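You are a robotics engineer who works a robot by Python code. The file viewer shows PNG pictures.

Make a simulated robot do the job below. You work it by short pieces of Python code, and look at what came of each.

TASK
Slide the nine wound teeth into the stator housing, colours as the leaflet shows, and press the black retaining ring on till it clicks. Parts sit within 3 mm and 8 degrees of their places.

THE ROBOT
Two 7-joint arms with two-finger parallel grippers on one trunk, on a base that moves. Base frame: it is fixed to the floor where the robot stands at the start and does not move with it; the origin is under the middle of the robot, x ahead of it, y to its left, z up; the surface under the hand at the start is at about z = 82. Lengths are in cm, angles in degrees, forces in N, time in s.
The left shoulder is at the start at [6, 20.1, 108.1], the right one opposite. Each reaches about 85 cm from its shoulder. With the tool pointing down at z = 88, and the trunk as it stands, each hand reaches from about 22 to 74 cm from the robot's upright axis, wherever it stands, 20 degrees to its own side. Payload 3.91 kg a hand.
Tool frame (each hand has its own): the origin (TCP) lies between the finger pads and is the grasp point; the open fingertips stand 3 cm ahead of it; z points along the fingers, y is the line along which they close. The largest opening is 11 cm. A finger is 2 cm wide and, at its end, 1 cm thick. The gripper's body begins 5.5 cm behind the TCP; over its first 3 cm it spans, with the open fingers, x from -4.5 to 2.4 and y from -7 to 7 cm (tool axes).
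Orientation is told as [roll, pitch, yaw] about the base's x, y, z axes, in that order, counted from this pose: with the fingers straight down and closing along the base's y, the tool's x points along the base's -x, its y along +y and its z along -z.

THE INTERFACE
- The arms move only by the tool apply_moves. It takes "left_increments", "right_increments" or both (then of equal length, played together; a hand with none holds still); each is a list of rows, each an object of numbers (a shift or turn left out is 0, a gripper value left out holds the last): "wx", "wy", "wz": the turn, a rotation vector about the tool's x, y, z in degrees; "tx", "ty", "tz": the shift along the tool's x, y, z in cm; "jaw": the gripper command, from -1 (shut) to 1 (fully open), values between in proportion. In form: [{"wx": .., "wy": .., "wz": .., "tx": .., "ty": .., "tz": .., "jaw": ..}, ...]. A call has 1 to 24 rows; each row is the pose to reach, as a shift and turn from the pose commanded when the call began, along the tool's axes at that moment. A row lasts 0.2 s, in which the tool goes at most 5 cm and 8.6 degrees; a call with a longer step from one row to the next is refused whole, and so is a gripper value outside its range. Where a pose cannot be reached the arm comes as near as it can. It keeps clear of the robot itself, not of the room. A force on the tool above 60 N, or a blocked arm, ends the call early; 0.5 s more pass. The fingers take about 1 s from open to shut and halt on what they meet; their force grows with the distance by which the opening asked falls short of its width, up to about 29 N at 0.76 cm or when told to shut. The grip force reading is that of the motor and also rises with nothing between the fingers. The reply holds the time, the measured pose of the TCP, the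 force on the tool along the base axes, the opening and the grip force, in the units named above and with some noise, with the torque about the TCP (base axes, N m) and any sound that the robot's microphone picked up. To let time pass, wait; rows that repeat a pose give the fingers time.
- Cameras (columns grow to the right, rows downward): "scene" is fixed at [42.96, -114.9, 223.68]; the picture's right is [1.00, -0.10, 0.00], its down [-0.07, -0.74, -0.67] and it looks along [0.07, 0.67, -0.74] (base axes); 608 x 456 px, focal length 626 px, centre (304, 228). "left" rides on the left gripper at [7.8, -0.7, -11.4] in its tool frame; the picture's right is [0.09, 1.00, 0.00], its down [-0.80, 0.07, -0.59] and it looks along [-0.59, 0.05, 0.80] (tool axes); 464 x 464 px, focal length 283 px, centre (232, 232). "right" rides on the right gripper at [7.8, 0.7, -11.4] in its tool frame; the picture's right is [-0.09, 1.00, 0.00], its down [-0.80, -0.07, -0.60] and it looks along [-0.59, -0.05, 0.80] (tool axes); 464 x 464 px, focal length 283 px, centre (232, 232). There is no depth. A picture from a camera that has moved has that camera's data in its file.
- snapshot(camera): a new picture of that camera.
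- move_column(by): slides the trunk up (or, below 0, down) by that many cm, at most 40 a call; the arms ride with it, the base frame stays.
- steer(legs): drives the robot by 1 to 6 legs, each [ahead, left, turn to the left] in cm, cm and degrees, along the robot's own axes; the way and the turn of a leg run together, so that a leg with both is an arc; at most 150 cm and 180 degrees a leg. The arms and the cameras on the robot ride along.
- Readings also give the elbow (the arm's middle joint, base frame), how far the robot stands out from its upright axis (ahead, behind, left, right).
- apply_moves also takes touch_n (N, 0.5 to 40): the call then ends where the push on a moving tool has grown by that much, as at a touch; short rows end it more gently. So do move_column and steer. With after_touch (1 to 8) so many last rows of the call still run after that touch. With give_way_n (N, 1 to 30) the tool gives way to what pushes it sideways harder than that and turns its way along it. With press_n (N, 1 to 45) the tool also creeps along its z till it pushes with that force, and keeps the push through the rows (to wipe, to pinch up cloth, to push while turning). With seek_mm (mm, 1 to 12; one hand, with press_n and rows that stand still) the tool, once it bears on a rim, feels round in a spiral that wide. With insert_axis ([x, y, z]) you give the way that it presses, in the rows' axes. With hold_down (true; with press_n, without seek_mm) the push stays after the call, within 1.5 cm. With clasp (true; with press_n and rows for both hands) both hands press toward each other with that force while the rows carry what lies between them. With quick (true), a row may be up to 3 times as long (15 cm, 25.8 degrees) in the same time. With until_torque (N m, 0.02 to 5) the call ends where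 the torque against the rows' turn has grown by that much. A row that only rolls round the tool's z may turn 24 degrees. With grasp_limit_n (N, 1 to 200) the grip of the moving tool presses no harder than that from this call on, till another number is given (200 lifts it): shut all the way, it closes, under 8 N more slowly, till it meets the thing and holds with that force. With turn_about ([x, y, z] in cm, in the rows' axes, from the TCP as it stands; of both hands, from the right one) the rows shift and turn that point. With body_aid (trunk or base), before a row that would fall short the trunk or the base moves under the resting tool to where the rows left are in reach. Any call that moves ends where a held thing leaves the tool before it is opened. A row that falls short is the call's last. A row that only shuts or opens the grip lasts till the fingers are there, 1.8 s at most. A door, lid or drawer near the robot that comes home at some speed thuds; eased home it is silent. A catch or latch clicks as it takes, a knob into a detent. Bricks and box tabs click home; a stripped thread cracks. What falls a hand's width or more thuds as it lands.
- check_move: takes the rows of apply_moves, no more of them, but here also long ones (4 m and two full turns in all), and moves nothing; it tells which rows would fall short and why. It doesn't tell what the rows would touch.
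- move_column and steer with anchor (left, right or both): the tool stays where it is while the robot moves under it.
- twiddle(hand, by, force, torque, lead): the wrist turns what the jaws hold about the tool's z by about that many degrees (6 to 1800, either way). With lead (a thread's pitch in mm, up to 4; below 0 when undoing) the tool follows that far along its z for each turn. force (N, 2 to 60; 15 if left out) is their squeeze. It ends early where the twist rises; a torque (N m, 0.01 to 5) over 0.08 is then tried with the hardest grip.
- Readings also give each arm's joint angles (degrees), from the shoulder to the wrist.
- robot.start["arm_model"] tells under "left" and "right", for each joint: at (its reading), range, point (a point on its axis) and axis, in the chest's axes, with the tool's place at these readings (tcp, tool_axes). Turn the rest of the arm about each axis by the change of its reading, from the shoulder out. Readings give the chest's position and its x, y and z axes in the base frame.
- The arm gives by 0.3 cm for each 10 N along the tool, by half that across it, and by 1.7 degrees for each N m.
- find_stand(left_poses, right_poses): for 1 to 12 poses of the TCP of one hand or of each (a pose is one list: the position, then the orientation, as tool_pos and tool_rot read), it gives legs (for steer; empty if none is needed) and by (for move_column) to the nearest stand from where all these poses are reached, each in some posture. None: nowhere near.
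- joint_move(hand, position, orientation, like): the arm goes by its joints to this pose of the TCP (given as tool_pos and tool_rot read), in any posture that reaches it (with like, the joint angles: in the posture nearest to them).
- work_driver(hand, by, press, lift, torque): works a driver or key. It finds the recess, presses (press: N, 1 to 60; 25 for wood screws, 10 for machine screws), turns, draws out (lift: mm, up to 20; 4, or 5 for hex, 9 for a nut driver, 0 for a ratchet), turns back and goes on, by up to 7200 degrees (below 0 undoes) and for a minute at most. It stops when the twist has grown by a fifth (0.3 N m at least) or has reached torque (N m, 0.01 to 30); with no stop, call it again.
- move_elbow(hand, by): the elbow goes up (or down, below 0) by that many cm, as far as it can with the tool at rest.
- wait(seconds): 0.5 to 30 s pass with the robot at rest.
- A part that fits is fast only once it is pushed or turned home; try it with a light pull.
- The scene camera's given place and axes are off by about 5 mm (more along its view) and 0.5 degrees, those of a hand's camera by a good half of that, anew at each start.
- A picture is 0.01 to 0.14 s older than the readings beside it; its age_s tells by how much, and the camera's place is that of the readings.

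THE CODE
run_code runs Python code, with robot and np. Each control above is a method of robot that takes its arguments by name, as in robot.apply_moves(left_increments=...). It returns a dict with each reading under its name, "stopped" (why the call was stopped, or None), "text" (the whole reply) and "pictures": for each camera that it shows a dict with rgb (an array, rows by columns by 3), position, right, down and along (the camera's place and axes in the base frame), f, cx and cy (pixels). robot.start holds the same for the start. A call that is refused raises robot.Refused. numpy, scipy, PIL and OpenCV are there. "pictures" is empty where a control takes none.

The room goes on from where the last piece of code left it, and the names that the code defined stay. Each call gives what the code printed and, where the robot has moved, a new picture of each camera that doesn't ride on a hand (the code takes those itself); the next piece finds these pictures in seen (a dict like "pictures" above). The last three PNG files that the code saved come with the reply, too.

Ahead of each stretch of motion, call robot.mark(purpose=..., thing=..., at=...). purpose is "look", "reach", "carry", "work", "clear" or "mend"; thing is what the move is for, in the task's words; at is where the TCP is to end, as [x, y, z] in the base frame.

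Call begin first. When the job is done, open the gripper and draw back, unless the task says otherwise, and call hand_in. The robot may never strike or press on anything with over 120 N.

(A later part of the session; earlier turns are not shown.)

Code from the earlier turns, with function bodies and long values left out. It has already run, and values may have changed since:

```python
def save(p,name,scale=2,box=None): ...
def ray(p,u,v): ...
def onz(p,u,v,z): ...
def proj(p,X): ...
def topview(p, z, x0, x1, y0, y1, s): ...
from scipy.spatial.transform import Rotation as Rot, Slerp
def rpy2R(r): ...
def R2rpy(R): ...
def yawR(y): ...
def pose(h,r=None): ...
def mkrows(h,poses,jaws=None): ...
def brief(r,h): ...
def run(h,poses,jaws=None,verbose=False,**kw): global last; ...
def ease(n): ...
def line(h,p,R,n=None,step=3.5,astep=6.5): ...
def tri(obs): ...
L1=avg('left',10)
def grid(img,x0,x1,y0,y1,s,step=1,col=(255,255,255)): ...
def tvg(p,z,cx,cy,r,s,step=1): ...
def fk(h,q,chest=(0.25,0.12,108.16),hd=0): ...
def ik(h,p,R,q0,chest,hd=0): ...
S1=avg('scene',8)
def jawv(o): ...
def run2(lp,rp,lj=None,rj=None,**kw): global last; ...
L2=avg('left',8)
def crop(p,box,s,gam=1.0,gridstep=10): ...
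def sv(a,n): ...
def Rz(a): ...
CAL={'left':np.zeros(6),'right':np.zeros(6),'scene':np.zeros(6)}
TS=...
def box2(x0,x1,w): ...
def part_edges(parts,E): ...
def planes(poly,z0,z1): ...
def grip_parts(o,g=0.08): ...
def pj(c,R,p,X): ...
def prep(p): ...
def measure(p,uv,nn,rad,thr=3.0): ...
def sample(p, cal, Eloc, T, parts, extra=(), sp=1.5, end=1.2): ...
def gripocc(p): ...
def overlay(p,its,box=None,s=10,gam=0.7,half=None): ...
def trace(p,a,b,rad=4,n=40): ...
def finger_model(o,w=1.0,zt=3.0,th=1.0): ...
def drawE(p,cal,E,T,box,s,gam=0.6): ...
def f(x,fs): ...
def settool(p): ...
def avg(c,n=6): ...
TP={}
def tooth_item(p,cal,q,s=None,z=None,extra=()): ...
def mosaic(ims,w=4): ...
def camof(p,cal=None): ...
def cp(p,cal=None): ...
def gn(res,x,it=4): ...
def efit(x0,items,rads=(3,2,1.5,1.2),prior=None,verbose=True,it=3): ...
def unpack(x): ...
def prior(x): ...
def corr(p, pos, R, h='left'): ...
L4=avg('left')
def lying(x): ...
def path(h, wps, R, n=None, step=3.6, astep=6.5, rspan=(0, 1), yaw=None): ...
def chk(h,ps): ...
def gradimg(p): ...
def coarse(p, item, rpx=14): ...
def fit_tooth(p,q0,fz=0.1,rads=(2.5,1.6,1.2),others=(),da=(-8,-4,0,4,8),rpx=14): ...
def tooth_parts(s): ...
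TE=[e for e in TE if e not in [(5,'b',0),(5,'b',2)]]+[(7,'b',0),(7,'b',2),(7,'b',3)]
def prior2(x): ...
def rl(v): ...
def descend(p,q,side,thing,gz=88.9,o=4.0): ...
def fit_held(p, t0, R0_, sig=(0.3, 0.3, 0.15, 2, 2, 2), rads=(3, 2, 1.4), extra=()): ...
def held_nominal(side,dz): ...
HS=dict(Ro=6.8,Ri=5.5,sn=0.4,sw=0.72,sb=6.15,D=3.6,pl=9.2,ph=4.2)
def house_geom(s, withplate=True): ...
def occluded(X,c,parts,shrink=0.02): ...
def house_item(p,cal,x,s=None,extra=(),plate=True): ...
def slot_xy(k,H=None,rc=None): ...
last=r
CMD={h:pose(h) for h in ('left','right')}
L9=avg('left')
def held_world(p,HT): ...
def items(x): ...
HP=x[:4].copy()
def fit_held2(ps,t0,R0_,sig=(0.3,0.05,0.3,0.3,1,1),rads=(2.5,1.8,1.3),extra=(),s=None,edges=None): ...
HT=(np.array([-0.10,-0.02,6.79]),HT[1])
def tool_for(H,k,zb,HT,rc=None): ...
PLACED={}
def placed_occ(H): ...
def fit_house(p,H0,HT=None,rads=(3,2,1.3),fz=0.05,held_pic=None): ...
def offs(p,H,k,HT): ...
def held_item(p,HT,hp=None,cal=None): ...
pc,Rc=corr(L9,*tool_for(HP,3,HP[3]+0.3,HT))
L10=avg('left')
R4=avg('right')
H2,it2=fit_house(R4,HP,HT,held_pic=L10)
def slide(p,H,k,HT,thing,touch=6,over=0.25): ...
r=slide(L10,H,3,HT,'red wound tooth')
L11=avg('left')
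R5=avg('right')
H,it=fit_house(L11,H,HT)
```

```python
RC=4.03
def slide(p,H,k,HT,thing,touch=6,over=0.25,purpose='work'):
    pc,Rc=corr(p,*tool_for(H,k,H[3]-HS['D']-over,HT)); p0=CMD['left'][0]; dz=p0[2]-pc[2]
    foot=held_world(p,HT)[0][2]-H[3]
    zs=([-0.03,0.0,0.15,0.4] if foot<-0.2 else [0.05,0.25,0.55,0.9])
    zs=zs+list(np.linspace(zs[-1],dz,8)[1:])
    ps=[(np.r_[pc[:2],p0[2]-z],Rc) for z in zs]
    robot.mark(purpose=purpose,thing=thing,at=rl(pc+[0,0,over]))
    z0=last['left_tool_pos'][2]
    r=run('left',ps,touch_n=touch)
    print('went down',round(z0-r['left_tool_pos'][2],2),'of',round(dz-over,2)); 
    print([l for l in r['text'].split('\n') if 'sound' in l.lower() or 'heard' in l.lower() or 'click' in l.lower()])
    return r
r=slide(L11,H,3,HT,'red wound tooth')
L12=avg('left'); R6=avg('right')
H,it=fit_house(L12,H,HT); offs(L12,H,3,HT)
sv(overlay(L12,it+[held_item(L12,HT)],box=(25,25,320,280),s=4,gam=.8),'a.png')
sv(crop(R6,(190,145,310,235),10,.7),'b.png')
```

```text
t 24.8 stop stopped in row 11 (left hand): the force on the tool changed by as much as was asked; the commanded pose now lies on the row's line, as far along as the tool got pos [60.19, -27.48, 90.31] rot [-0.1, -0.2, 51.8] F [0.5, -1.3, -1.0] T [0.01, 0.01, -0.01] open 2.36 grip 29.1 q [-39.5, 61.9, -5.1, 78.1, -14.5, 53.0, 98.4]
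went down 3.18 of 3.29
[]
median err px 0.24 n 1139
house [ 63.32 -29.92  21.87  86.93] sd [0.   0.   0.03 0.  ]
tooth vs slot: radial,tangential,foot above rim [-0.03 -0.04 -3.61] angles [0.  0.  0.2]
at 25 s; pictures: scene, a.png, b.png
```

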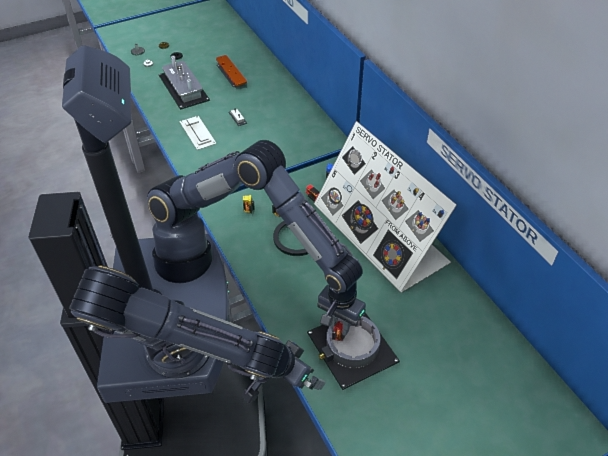

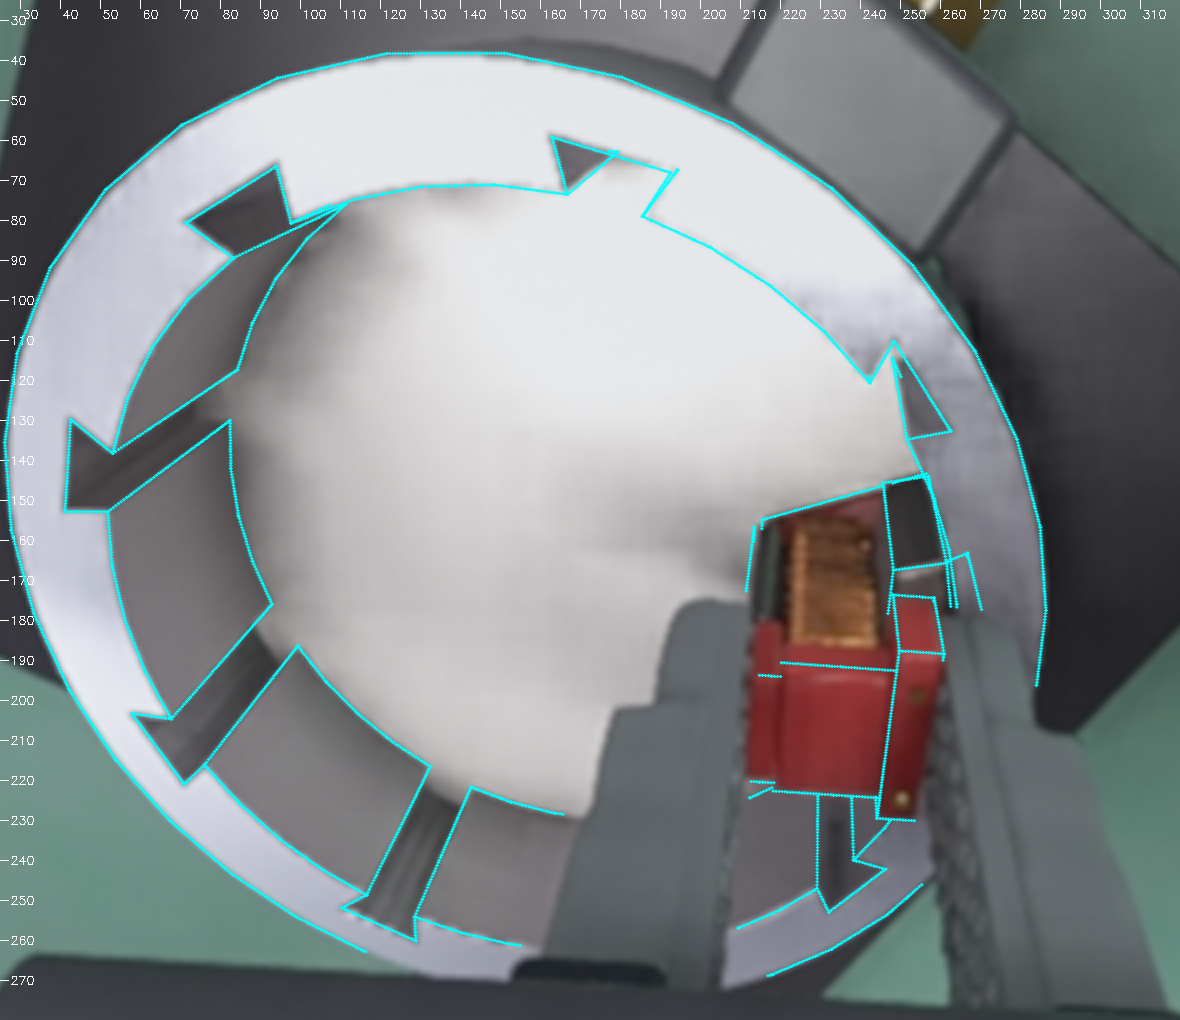

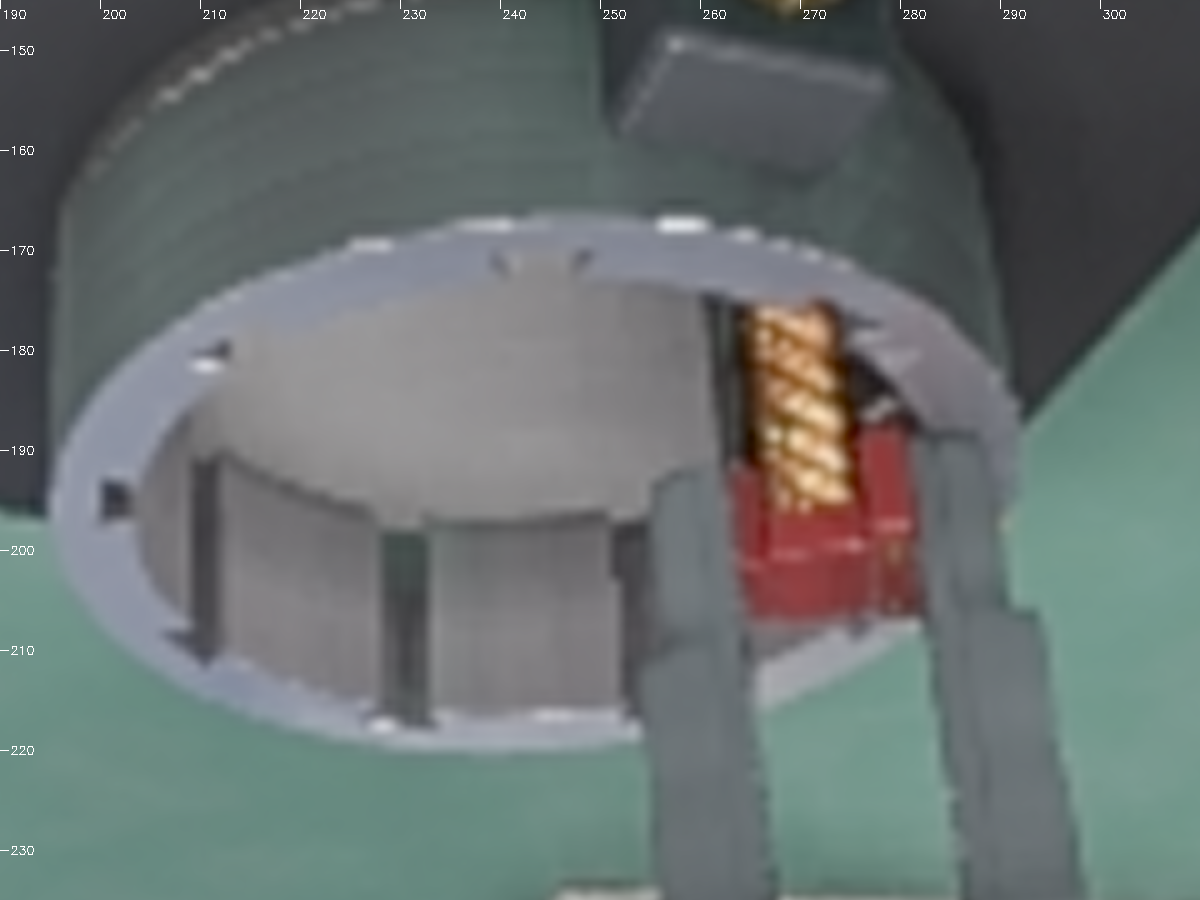

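```python
PLACED[3]='red'; HP=np.array([63.35,-29.9,21.85,87.0]); HS['D']=3.62
def toolpt(p,u,v,z):
    t,Rt=p['tool'][p['cam']]; q=cp(p); d=Rt.T@ray(q,u,v); c=Rt.T@(q['position']-t); return c+d*(z-c[2])/d[2]
print('body corners',toolpt(L2,31,264,-5.5).round(2),toolpt(L2,442,287,-5.5).round(2))
nv=Rz(21.8)[:2,0]; nu=Rz(21.8)[:2,1]
def vu(X): return np.array([X[:2]@nv,X[:2]@nu]).round(2)
for u,v in ((256,251.2),(464,205.2),(180,270.5)): print('wall',vu(onz(cp(L1),u,v,82)))
for u,v in ((100,113.5),): X=onz(cp(L4),u,v,82.3); print('leaf corner',X.round(1),vu(X))
X=onz(cp(L1),486/2.5,592/2.5,82.1); print('leaf back',X.round(1),vu(X))
X,e=tri([(cp(S1),310+372/8,115+47/8),(cp(L1),350/2.5,672/2.5)]); print(X,e)
for k,q0 in (('r3',[73.6,40.5,27]),('b2',[65.4,34.9,56])):
    q,it=fit_tooth(L1,q0,fz=0.02,rpx=5,rads=(2,1.5,1.2)); print(k,q,vu(q)); TP[k]=q[:3]
    if k=='r3': a=overlay(L1,it,s=12,half=25)
    else: b=overlay(L1,it,s=12,half=25)
# lying tooth
parts=tooth_parts(TS); E=part_edges(parts,[(k,kind,i) for k in (0,2,3,5,7) for kind in 'tbv' for i in range(len(parts[k][0]))])
itl=lambda x:[(L4,None,E,lying(x),parts,())]
xl=efit([60.75,24.3,123.8,82+2.05,0],itl,rads=(3,2,1.5,1.2),prior=lambda x:np.array([(x[3]-84.05)/0.03,x[4]/3])); print(xl,vu(xl))
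sv(np.hstack([a,b,overlay(L4,itl(xl),s=6,half=50)]),'a.png')
S4=avg('scene'); sv(crop(S4,(290,230,410,370),9),'b.png')
```

```text
body corners [ 2.29 -5.45 -5.5 ] [ 2.33  5.33 -5.5 ]
wall [89.3  11.59]
wall [89.56 47.57]
wall [89.82 -4.21]
leaf corner [59.2 22.9 82.3] [63.48 -0.7 ]
leaf back [76.1 32.3 82.1] [82.61  1.7 ]
[ 69.104554    30.12240285 104.34627227] [array([-11.3,  11.8]), array([11.8, 44.8])]
median err px 0.34 n 90
score 11.6 shift [ 0.44 -0.12]
r3 [74.14448385 40.22600911 28.88688731 81.95012513] [83.78  9.81]
median err px 0.37 n 107
score 11.0 shift [ 0.36 -0.13]
b2 [65.73264193 34.70140527 60.01195776 81.94997033] [73.92  7.81]
median err px 0.29 n 408
[ 60.85462966  24.30631571 123.23298292  84.06799376  -0.69204231] [65.53 -0.03]
at 25 s; pictures: a.png, b.png
```

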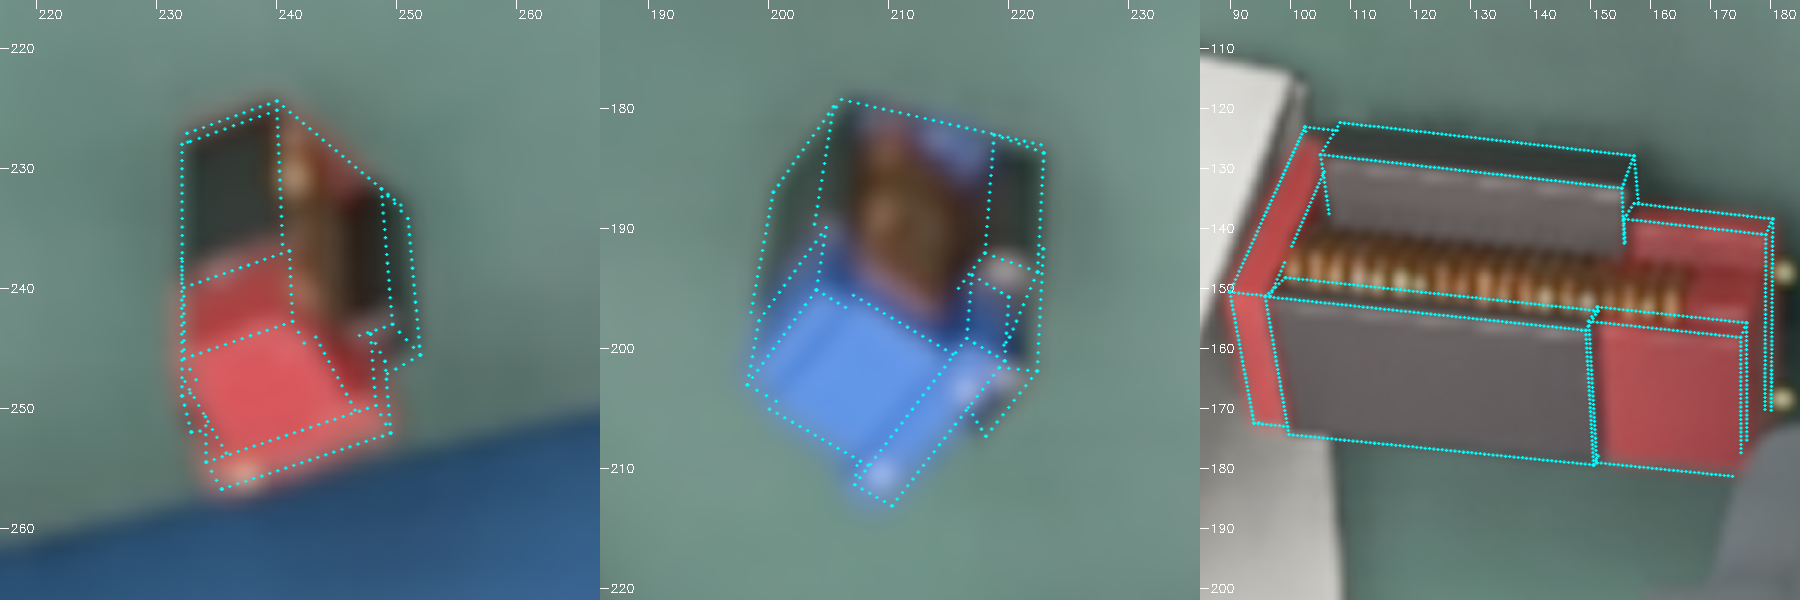

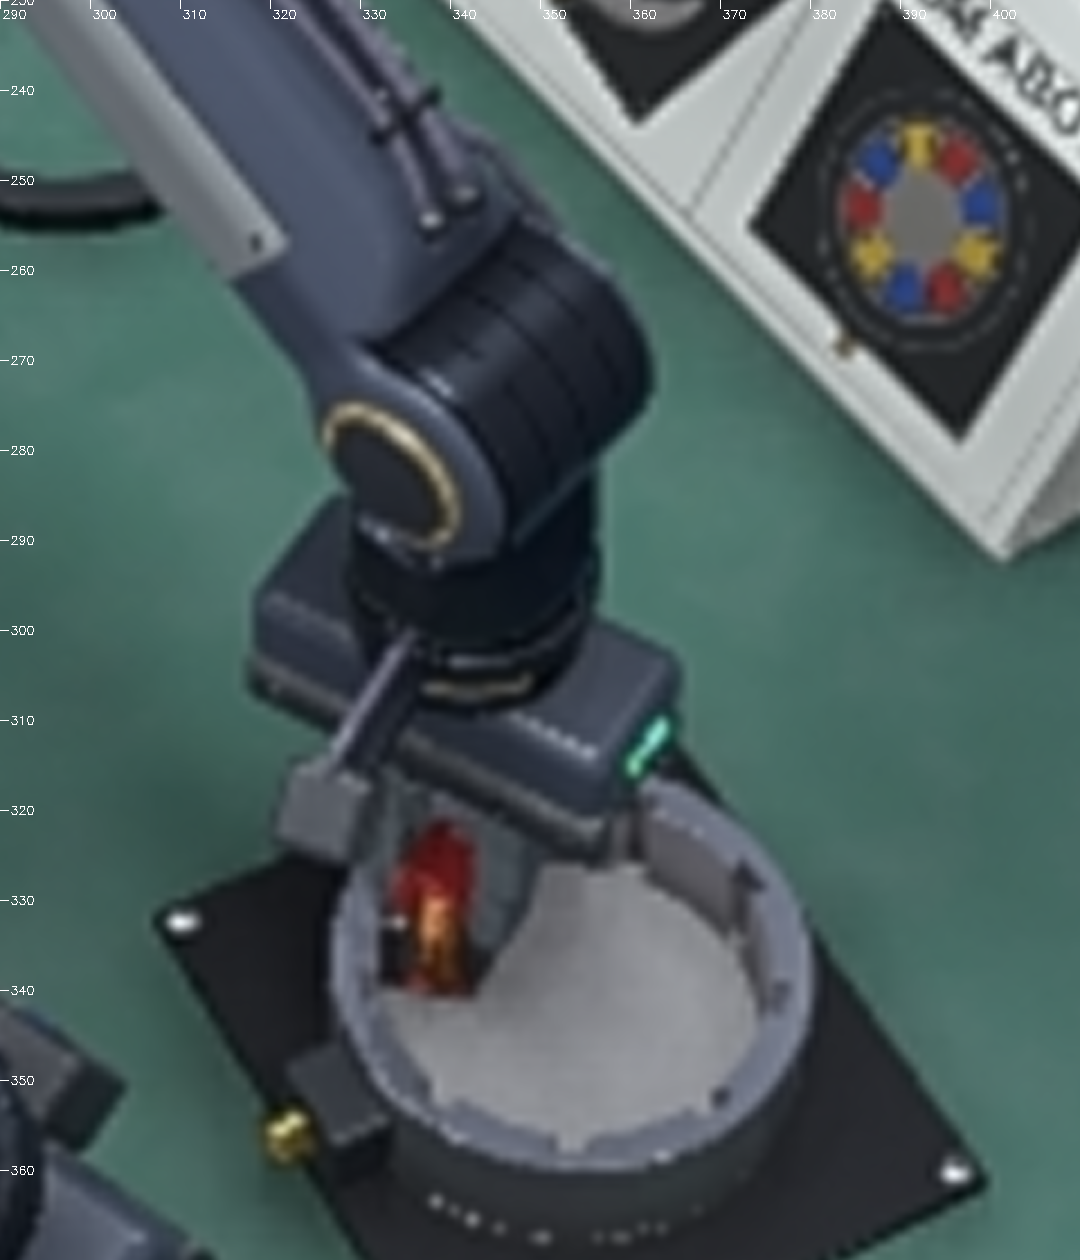

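```python
ZT=81.98
def ease(n):
    if n<4:
        v=np.ones(n); 
        if n==3: v=np.array([.8,1,.7])
    else:
        i=np.arange(n); m=min(3.0,n/2.5); v=np.minimum(1,np.minimum((i+0.9)/m,(n-i-0.2)/m))
    return np.cumsum(v)/v.sum()
def valid(h,ps):
    P=[CMD[h]]+list(ps)
    return max(np.linalg.norm(a[0]-b[0]) for a,b in zip(P,P[1:])),max(np.degrees(Rot.from_matrix(a[1].T@b[1]).magnitude()) for a,b in zip(P,P[1:]))
def autopath(h,wps,R,vmax=4.6,amax=8.2,**kw):
    for n in range(2,60):
        ps=path(h,wps,R,n=n,**kw); a,b=valid(h,ps)
        if a<=vmax and b<=amax: return ps
def go(h,ps,jaw=None,**kw):
    # long paths in two calls
    if len(ps)>24:
        m=len(ps)//2; r=run(h,ps[:m],None if jaw is None else [jaw]*m,**kw)
        if r['stopped']: return r
        ps=ps[m:]
    return run(h,ps,None if jaw is None else [jaw]*len(ps),**kw)
def release(thing,o=3.7,up=3.6,d=(0,0,1)):
    p,R=CMD['left']; d=np.array(d,float)
    robot.mark(purpose='clear',thing=thing,at=rl(p+d*up))
    return run('left',[(p,R)]+[(p+d*up*s,R) for s in (0.2,0.6,1)],[jawv(o)]*4)
def grasp_HT(rpy,tip):
    R=rpy2R(rpy); t=np.array(tip,float)-3*R[:,2]; return (-R.T@t,R.T)
def tool_at(T,HT):
    Rt=T[1]@HT[1].T; return T[0]-Rt@HT[0],Rt
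def upright(q): return np.array([q[0],q[1],ZT]),Rz(q[2])
G3=grasp_HT([0,-18,0],[0.85,0,3.95])
g,Rg=tool_at(upright(TP['r3']),G3); print(g,R2rpy(Rg))
r=release('red wound tooth')
L13=avg('left',4); R7=avg('right',4)
f29=Rz(29)[:,0]; l29=Rz(29)[:,1]
hov=g+[0,0,3.4]-1.0*f29+0.2*l29
p0=CMD['left'][0]
ps=autopath('left',[p0+[-2,4,3.5],[50,15,98],hov-22*f29+1.5*l29+[0,0,5],hov-8*f29+0.8*l29+[0,0,3],hov],Rg,rspan=(0.05,0.7))
for p,R in ps: print(rl(p),rl(R2rpy(R)),'lat',round((p-[59.2,22.9,0])@l29,1),'fwd',round((p-[59.2,22.9,0])@f29,1))
chk('left',ps); chk('left',ps[-4:]+[(g,Rg)])
sv(np.hstack([crop(L13,(50,20,330,280),3,.8),crop(R7,(190,145,310,223),10,.7)]),'a.png')
```

```text
[74.07701993 40.18878717 88.78316955] [ -0.         -18.          28.88688731]
t 26.5 stop None pos [60.15, -27.53, 93.78] rot [0.0, -0.1, 51.8] F [-1.0, 0.2, 0.5] T [0.0, -0.01, 0.01] open 3.62 grip 0.1 q [-40.5, 58.4, -4.9, 77.3, -13.9, 57.4, 98.1]
[59.7, -26.6, 94.7] [-0.1, -0.2, 51.8] lat -43.5 fwd -23.5
[58.8, -24.5, 96.3] [-0.1, -0.2, 51.8] lat -41.2 fwd -23.3
[57.6, -20.6, 97.4] [-0.4, -1.6, 50.0] lat -37.3 fwd -22.5
[56.7, -16.3, 97.5] [-0.6, -3.1, 48.1] lat -33.1 fwd -21.2
[55.8, -12.1, 97.6] [-0.7, -4.5, 46.3] lat -28.9 fwd -20.0
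[54.8, -7.8, 97.7] [-0.9, -6.0, 44.4] lat -24.7 fwd -18.7
[53.9, -3.5, 97.7] [-0.9, -7.5, 42.6] lat -20.5 fwd -17.4
[53.0, 0.8, 97.8] [-1.0, -8.9, 40.7] lat -16.3 fwd -16.1
[52.1, 5.1, 97.8] [-0.9, -10.4, 38.8] lat -12.2 fwd -14.8
[51.4, 9.4, 97.9] [-0.9, -11.9, 36.9] lat -8.0 fwd -13.4
[51.0, 13.7, 97.9] [-0.7, -13.4, 35.1] lat -4.0 fwd -11.6
[51.0, 18.1, 97.8] [-0.6, -14.8, 33.1] lat -0.2 fwd -9.5
[51.5, 22.5, 97.6] [-0.3, -16.3, 31.2] lat 3.4 fwd -6.9
[52.9, 26.6, 97.3] [-0.1, -17.7, 29.3] lat 6.3 fwd -3.7
[55.3, 30.2, 96.9] [-0.0, -18.0, 28.9] lat 8.3 fwd 0.1
[58.6, 33.0, 96.3] [-0.0, -18.0, 28.9] lat 9.1 fwd 4.4
[62.4, 35.1, 95.7] [-0.0, -18.0, 28.9] lat 9.1 fwd 8.7
[66.3, 36.9, 94.7] [-0.0, -18.0, 28.9] lat 8.8 fwd 13.0
[69.8, 38.5, 93.5] [-0.0, -18.0, 28.9] lat 8.5 fwd 16.9
[72.1, 39.4, 92.6] [-0.0, -18.0, 28.9] lat 8.2 fwd 19.3
[73.1, 39.9, 92.2] [-0.0, -18.0, 28.9] lat 8.1 fwd 20.4
21 every row is in reach
5 every row is in reach
at 27 s; pictures: scene
```

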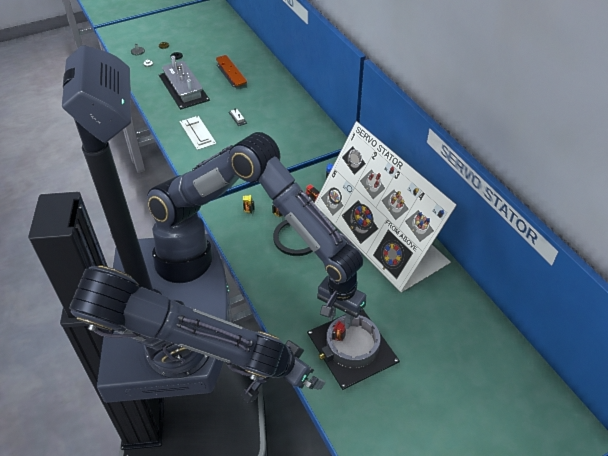

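```python
robot.mark(purpose='reach',thing='red wound tooth',at=rl(hov))
r=go('left',ps,jaw=jawv(4.2)); print(r['left_elbow'])
L14=avg('left'); print(L14['tool']['left'][0],R2rpy(L14['tool']['left'][1]))
q,it=fit_tooth(L14,TP['r3'],fz=0.02); print(q)
sv(np.hstack([overlay(L14,it,s=8,half=55),crop(L14,(0,0,464,440),2)]),'a1.png')
sv(np.hstack([crop(L13,(50,20,330,280),3,.8),crop(R7,(190,145,310,223),10,.7)]),'b1.png')
```

```text
t 31.7 stop None pos [73.27, 39.92, 92.04] rot [-0.3, -17.9, 28.8] F [0.3, 1.1, -1.2] T [-0.01, 0.01, -0.02] open 4.24 grip 0.0 q [26.4, 51.2, -14.7, 51.5, -3.4, 48.9, -5.2]
[43.65, 21.32, 123.8]
[73.28212944 39.95227402 91.9531354 ] [ -0.17543267 -17.83764418  28.91074455]
median err px 0.41 n 345
score 10.4 shift [-0.03 -0.09]
[74.19196734 40.14743905 30.69020911 81.97952311]
at 32 s; pictures: scene, a1.png
```

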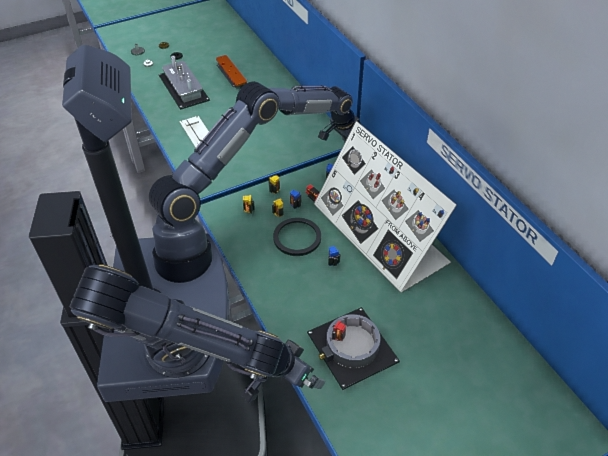

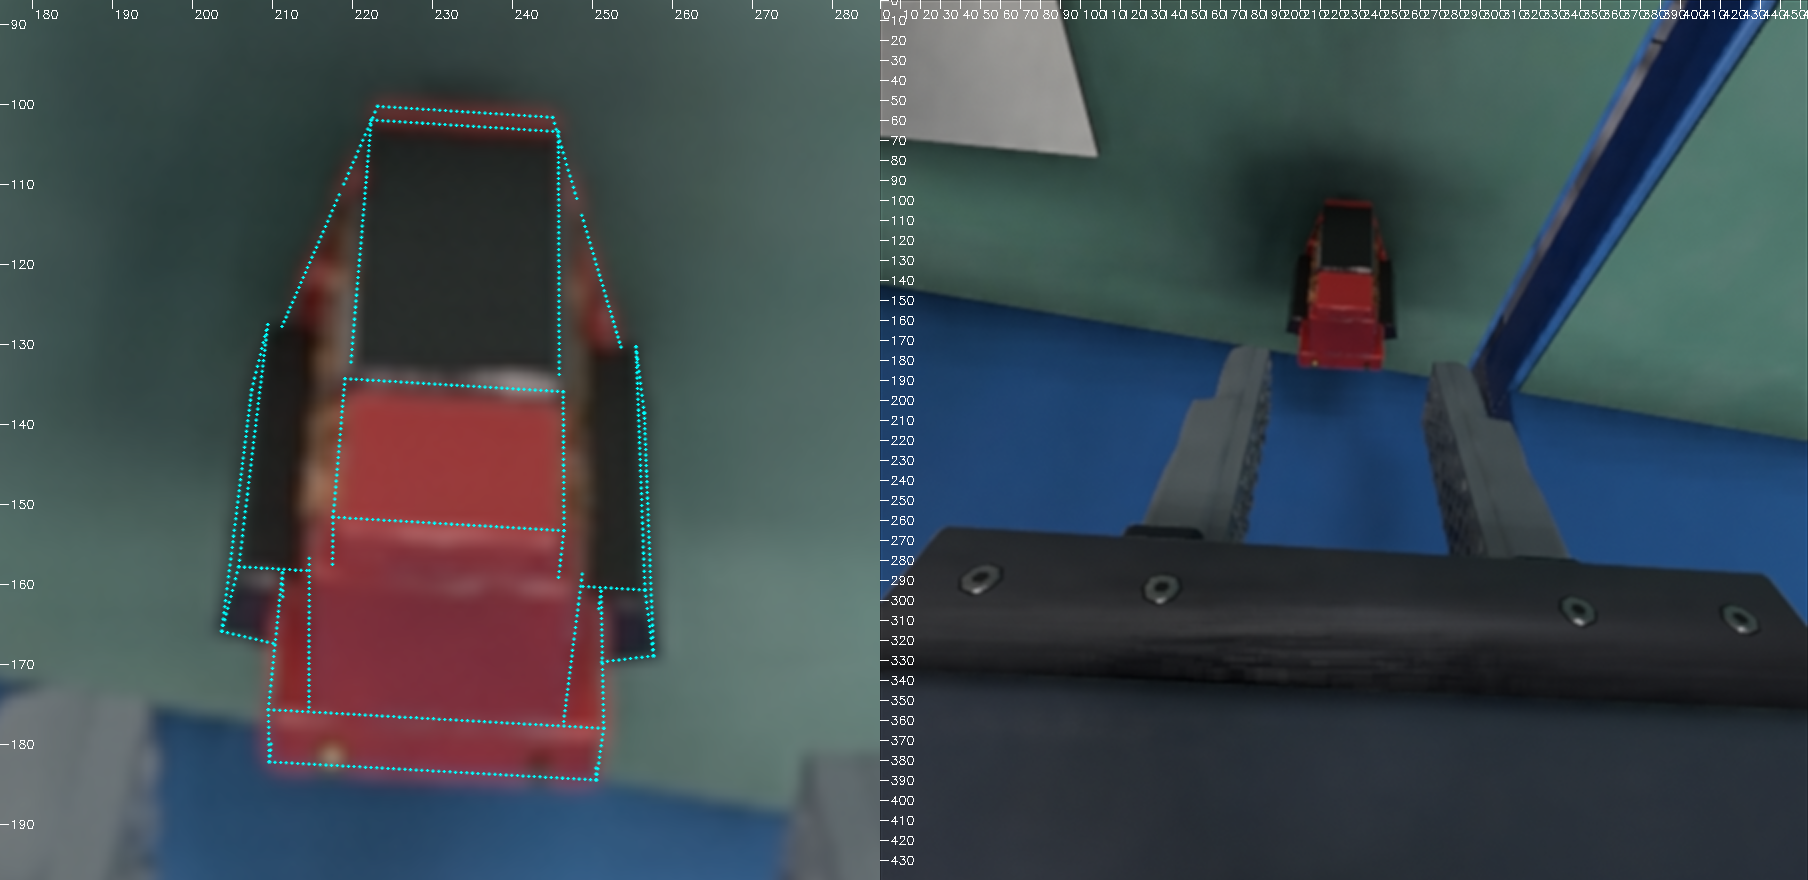

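```python
def descendG(p,T,G,thing,o=4.2,n=4,purpose='reach'):
    pc,Rc=corr(p,*tool_at(T,G)); p0=CMD['left'][0]
    ps=[(np.r_[p0[:2]+(pc[:2]-p0[:2])*min(1,(i+1)/2),p0[2]+(pc[2]-p0[2])*(i+1)/n],b) for i,(a,b) in enumerate(line('left',pc,Rc,n=n))]
    robot.mark(purpose=purpose,thing=thing,at=rl(pc))
    return run('left',ps,[jawv(o)]*n,touch_n=6)
def inhand(p,T):
    t,Rt=p['tool']['left']; return Rt.T@(T[0]-t),Rt.T@T[1]
def tip_in(HT): return (HT[1].T@(np.array([0,0,3.])-HT[0])).round(2), R2rpy(HT[1].T).round(1)
r=descendG(L14,upright(q),G3,'red wound tooth')
L15=avg('left'); q2,it=fit_tooth(L15,q,fz=0.01,da=(0,),rpx=5); print(q2)
HT=inhand(L15,upright(q2)); print('tip in tooth',tip_in(HT),'want',tip_in(G3))
ims=[overlay(L15,it,s=7,half=65)]
d=tip_in(HT)[0]-tip_in(G3)[0]
if r['stopped'] is None and abs(d[1])<0.25 and abs(d[0])<0.35 and abs(d[2])<0.25:
    r=run('left',[CMD['left']],[-1])
    L16=avg('left'); q3,it=fit_tooth(L16,q2,fz=0.01,da=(0,),rpx=3); print(q3)
    HT=inhand(L16,upright(q3)); print('tip in tooth',tip_in(HT))
    ims.append(overlay(L16,it,s=7,half=65))
sv(np.hstack(ims),'a.png')
```

```text
t 33.6 stop None pos [74.18, 40.07, 88.76] rot [-0.1, -18.1, 30.2] F [0.2, 0.1, 0.9] T [0.01, 0.04, -0.02] open 4.24 grip 0.0 q [27.0, 55.6, -15.1, 49.0, -3.2, 46.6, -3.3]
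median err px 0.35 n 432
score 10.7 shift [-0.09  0.  ]
[74.11451003 40.1468072  30.81117772 81.97984441]
tip in tooth (array([ 0.97, -0.02,  3.95]), array([ -0.1, -18.2,  -0.4])) want (array([0.85, 0.  , 3.95]), array([  0., -18.,   0.]))
t 34.5 stop None pos [74.11, 40.09, 88.87] rot [0.0, -18.0, 30.2] F [-0.1, 0.9, 0.1] T [0.09, 0.02, 0.01] open 2.54 grip 28.8 q [26.8, 55.6, -15.2, 49.2, -3.3, 46.6, -3.1]
median err px 0.26 n 325
score 11.0 shift [ 0.01 -0.13]
[74.14779392 40.04000568 30.81787055 81.97948589]
tip in tooth (array([0.86, 0.01, 4.02]), array([ -0.1, -18.2,  -0.4]))
at 35 s; pictures: scene, a.png
```

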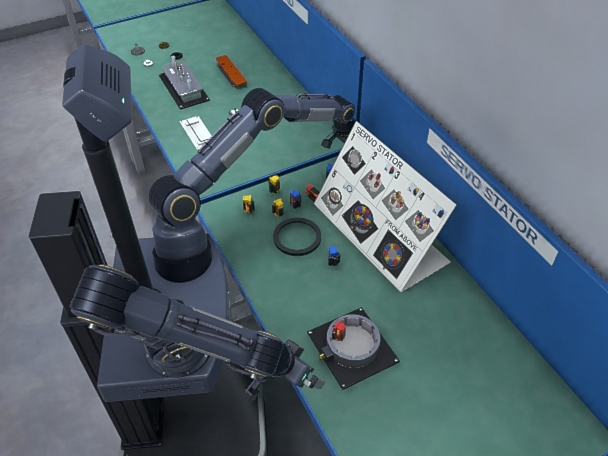

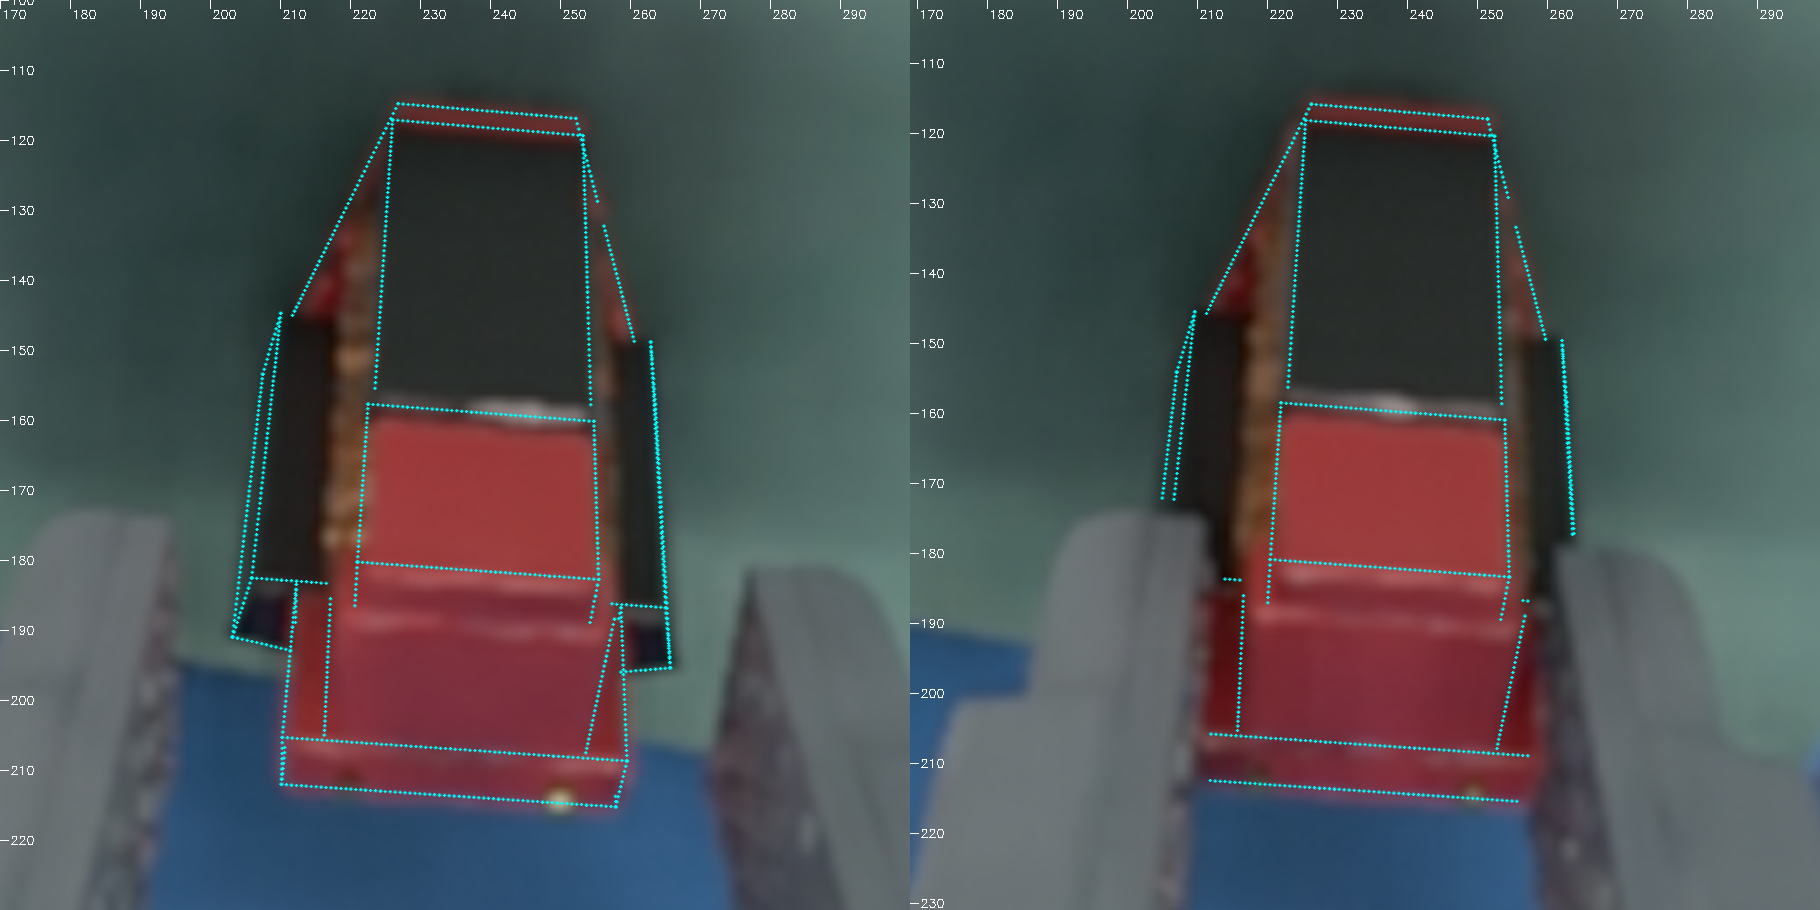

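```python
Ha=inhand(L15,upright(q2)); HT=(HT[0]*0.5+0.5*np.array([Ha[0][0],HT[0][1],Ha[0][2]]),HT[1]); print(tip_in(HT))
p0=CMD['left'][0]
tg,Rt=tool_for(HP,0,HP[3]+0.6,HT)
ps=autopath('left',[p0+[0,0,4]-0.5*f29,p0-7*f29+0.8*l29+[0,0,10],p0-23*f29+1.6*l29+[0,0,10.5],[54,5,99],tg+[-1,2,5],tg+[0,0,3],tg],Rt,rspan=(0.35,0.9))
for p,R in ps: print(rl(p),'lat',round((p-[59.2,22.9,0])@l29,1),'fwd',round((p-[59.2,22.9,0])@f29,1))
if chk('left',ps[:24]):
    robot.mark(purpose='carry',thing='red wound tooth',at=rl(tg))
    r=go('left',ps)
    L17=avg('left'); R8=avg('right')
    H,it=fit_house(L17,HP,HT,rads=(5,3,2,1.3)); offs(L17,H,0,HT)
    H2,it2=fit_house(R8,HP,HT,held_pic=L17)
    sv(overlay(L17,it+[held_item(L17,HT)],box=(100,0,370,250),s=4.5,gam=.7),'a.png')
    sv(overlay(R8,it2+[held_item(R8,HT,L17)],box=(190,160,300,265),s=10,gam=.7),'b.png')
```

```text
(array([0.91, 0.01, 3.99]), array([ -0.1, -18.2,  -0.4]))
[73.8, 40.0, 90.4] lat 7.8 fwd 21.0
[73.0, 39.6, 93.1] lat 7.9 fwd 20.2
[70.1, 38.4, 96.3] lat 8.3 fwd 17.1
[66.4, 36.8, 98.4] lat 8.6 fwd 13.1
[62.4, 34.8, 99.2] lat 8.9 fwd 8.6
[58.4, 32.5, 99.3] lat 8.7 fwd 4.0
[55.4, 29.1, 99.4] lat 7.2 fwd -0.3
[53.8, 24.8, 99.4] lat 4.3 fwd -3.8
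[53.4, 20.2, 99.3] lat 0.5 fwd -6.3
[53.7, 15.6, 99.2] lat -3.7 fwd -8.3
[54.2, 11.1, 99.2] lat -7.9 fwd -10.1
[55.0, 6.5, 99.1] lat -12.2 fwd -11.6
[56.0, 2.1, 99.1] lat -16.7 fwd -12.9
[57.2, -2.4, 99.1] lat -21.1 fwd -14.0
[58.6, -6.7, 99.2] lat -25.6 fwd -14.9
[60.2, -11.1, 99.2] lat -30.2 fwd -15.6
[61.8, -15.3, 99.3] lat -34.7 fwd -16.3
[63.5, -19.6, 99.3] lat -39.3 fwd -16.9
[65.1, -23.9, 99.4] lat -43.8 fwd -17.5
[66.7, -27.6, 98.2] lat -47.8 fwd -17.9
[67.1, -28.4, 95.7] lat -48.7 fwd -18.0
[67.1, -28.4, 94.4] lat -48.7 fwd -18.0
22 every row is in reach
t 39.8 stop None pos [67.0, -28.47, 94.5] rot [-0.1, -18.1, 21.5] F [0.2, 0.6, -1.7] T [0.02, -0.01, -0.05] open 2.54 grip 28.7 q [-42.4, 63.5, -5.7, 69.3, -32.2, 55.3, 78.7]
median err px 0.23 n 794
house [ 63.53 -29.86  21.88  87.02] sd [0.   0.   0.03 0.  ]
tooth vs slot: radial,tangential,foot above rim [-0.07  0.07  0.48] angles [-0.   0.1  0. ]
median err px 0.18 n 289
house [ 63.36 -30.1   21.8   86.97] sd [0.02 0.02 0.16 0.02]
at 40 s; pictures: scene, a.png, b.png
```

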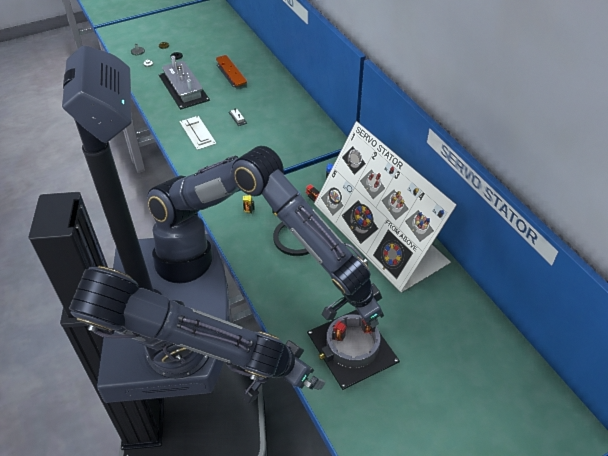

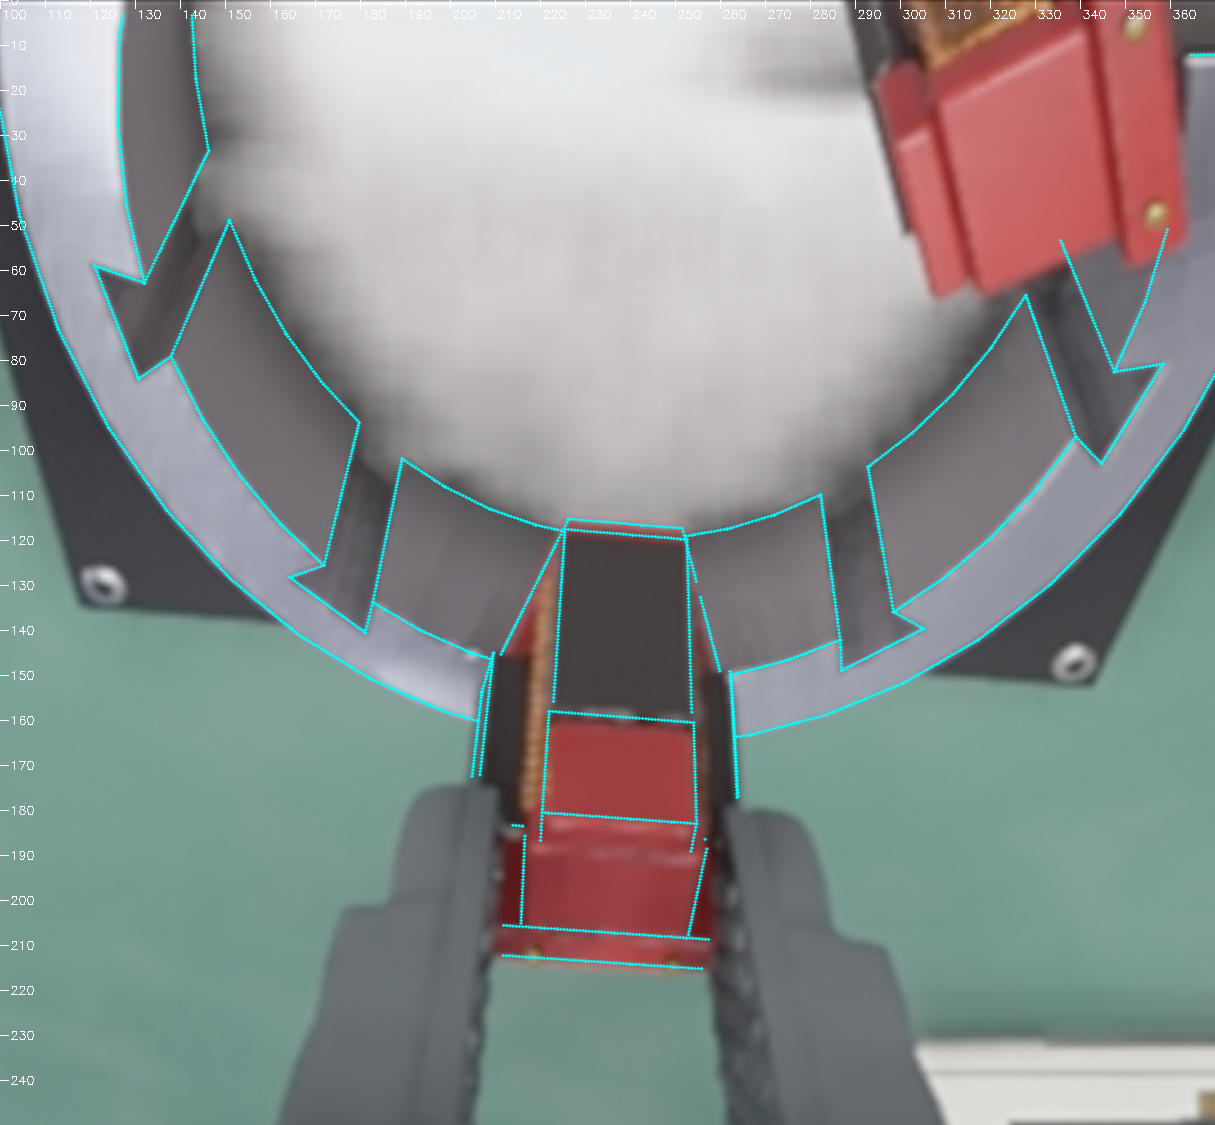

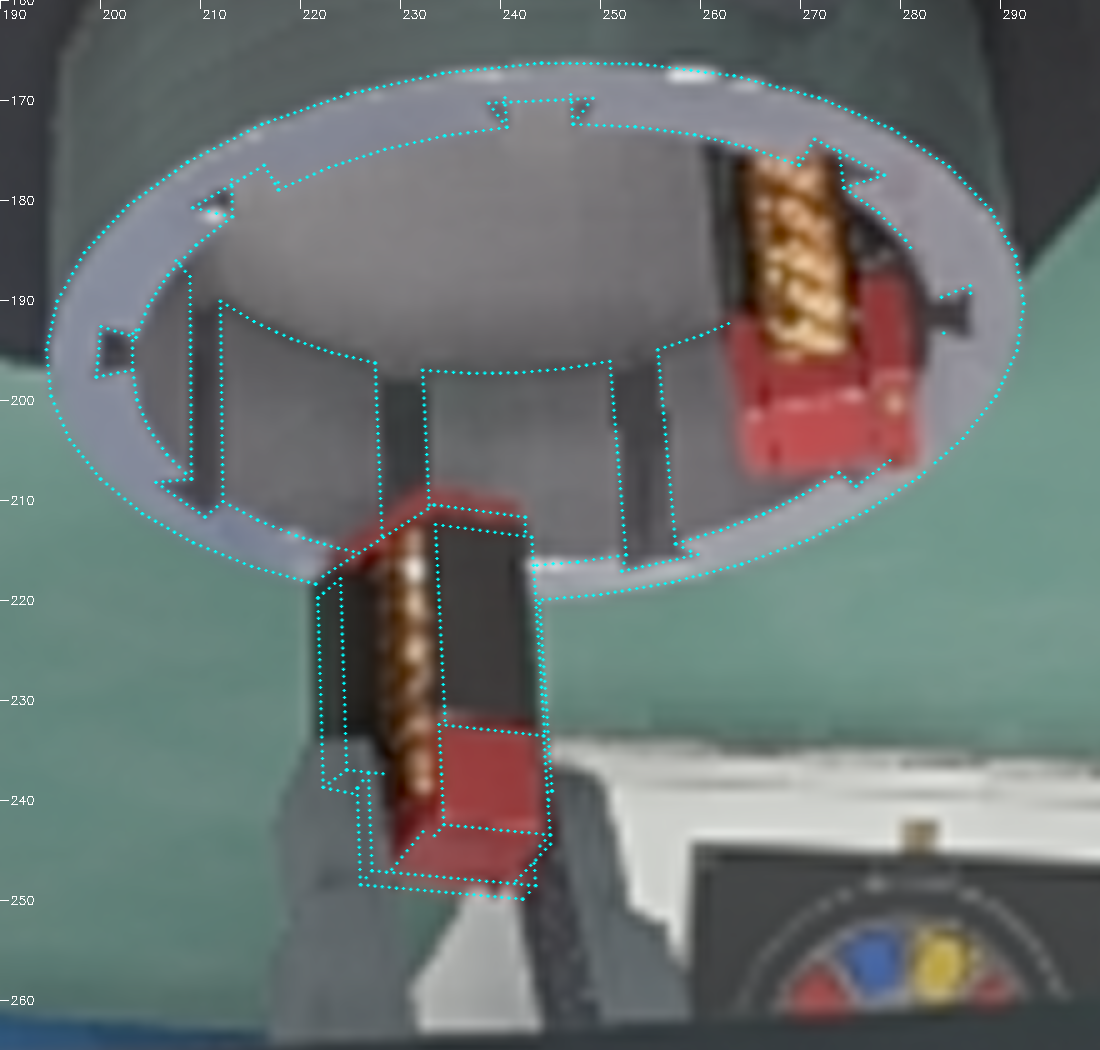

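```python
def rightcal(R,H,H2):
    # shift of the right camera that makes its view of the housing agree with the left one
    c,Rc=camof(R,np.zeros(6)); return CAL['right']+np.r_[Rc.T@(H[[0,1,3]]-H2[[0,1,3]]),0,0,0]
H2,it2=fit_house(R8,np.r_[H2[:3],H[3]-0.03],HT,held_pic=L17,fz=0.03)
cr=rightcal(R8,H,H2)
HTb,itb=fit_held2([(L17,None),(R8,cr)],*HT,sig=(.3,.05,.3,.3,.3,.5))
print(tip_in(HTb)); offs(L17,H,0,HTb)
sv(np.hstack([overlay(L17,itb,box=(195,105,280,225),s=8,gam=.7),overlay(R8,itb,box=(205,200,260,260),s=16,gam=.7)]),'a.png')
```

```text
median err px 0.19 n 297
house [ 63.36 -30.11  21.82  86.98] sd [0.02 0.02 0.16 0.02]
median err px 0.26 n 449
held delta [-0.06  0.    0.08  0.07 -0.   -0.11] sd [0.01 0.   0.02 0.05 0.05 0.08] origin [ 2.06 -0.02  6.58]
(array([0.84, 0.01, 4.04]), array([ -0. , -18.2,  -0.5]))
tooth vs slot: radial,tangential,foot above rim [0.01 0.06 0.43] angles [-0.1  0.1  0.1]
at 40 s; pictures: a.png
```

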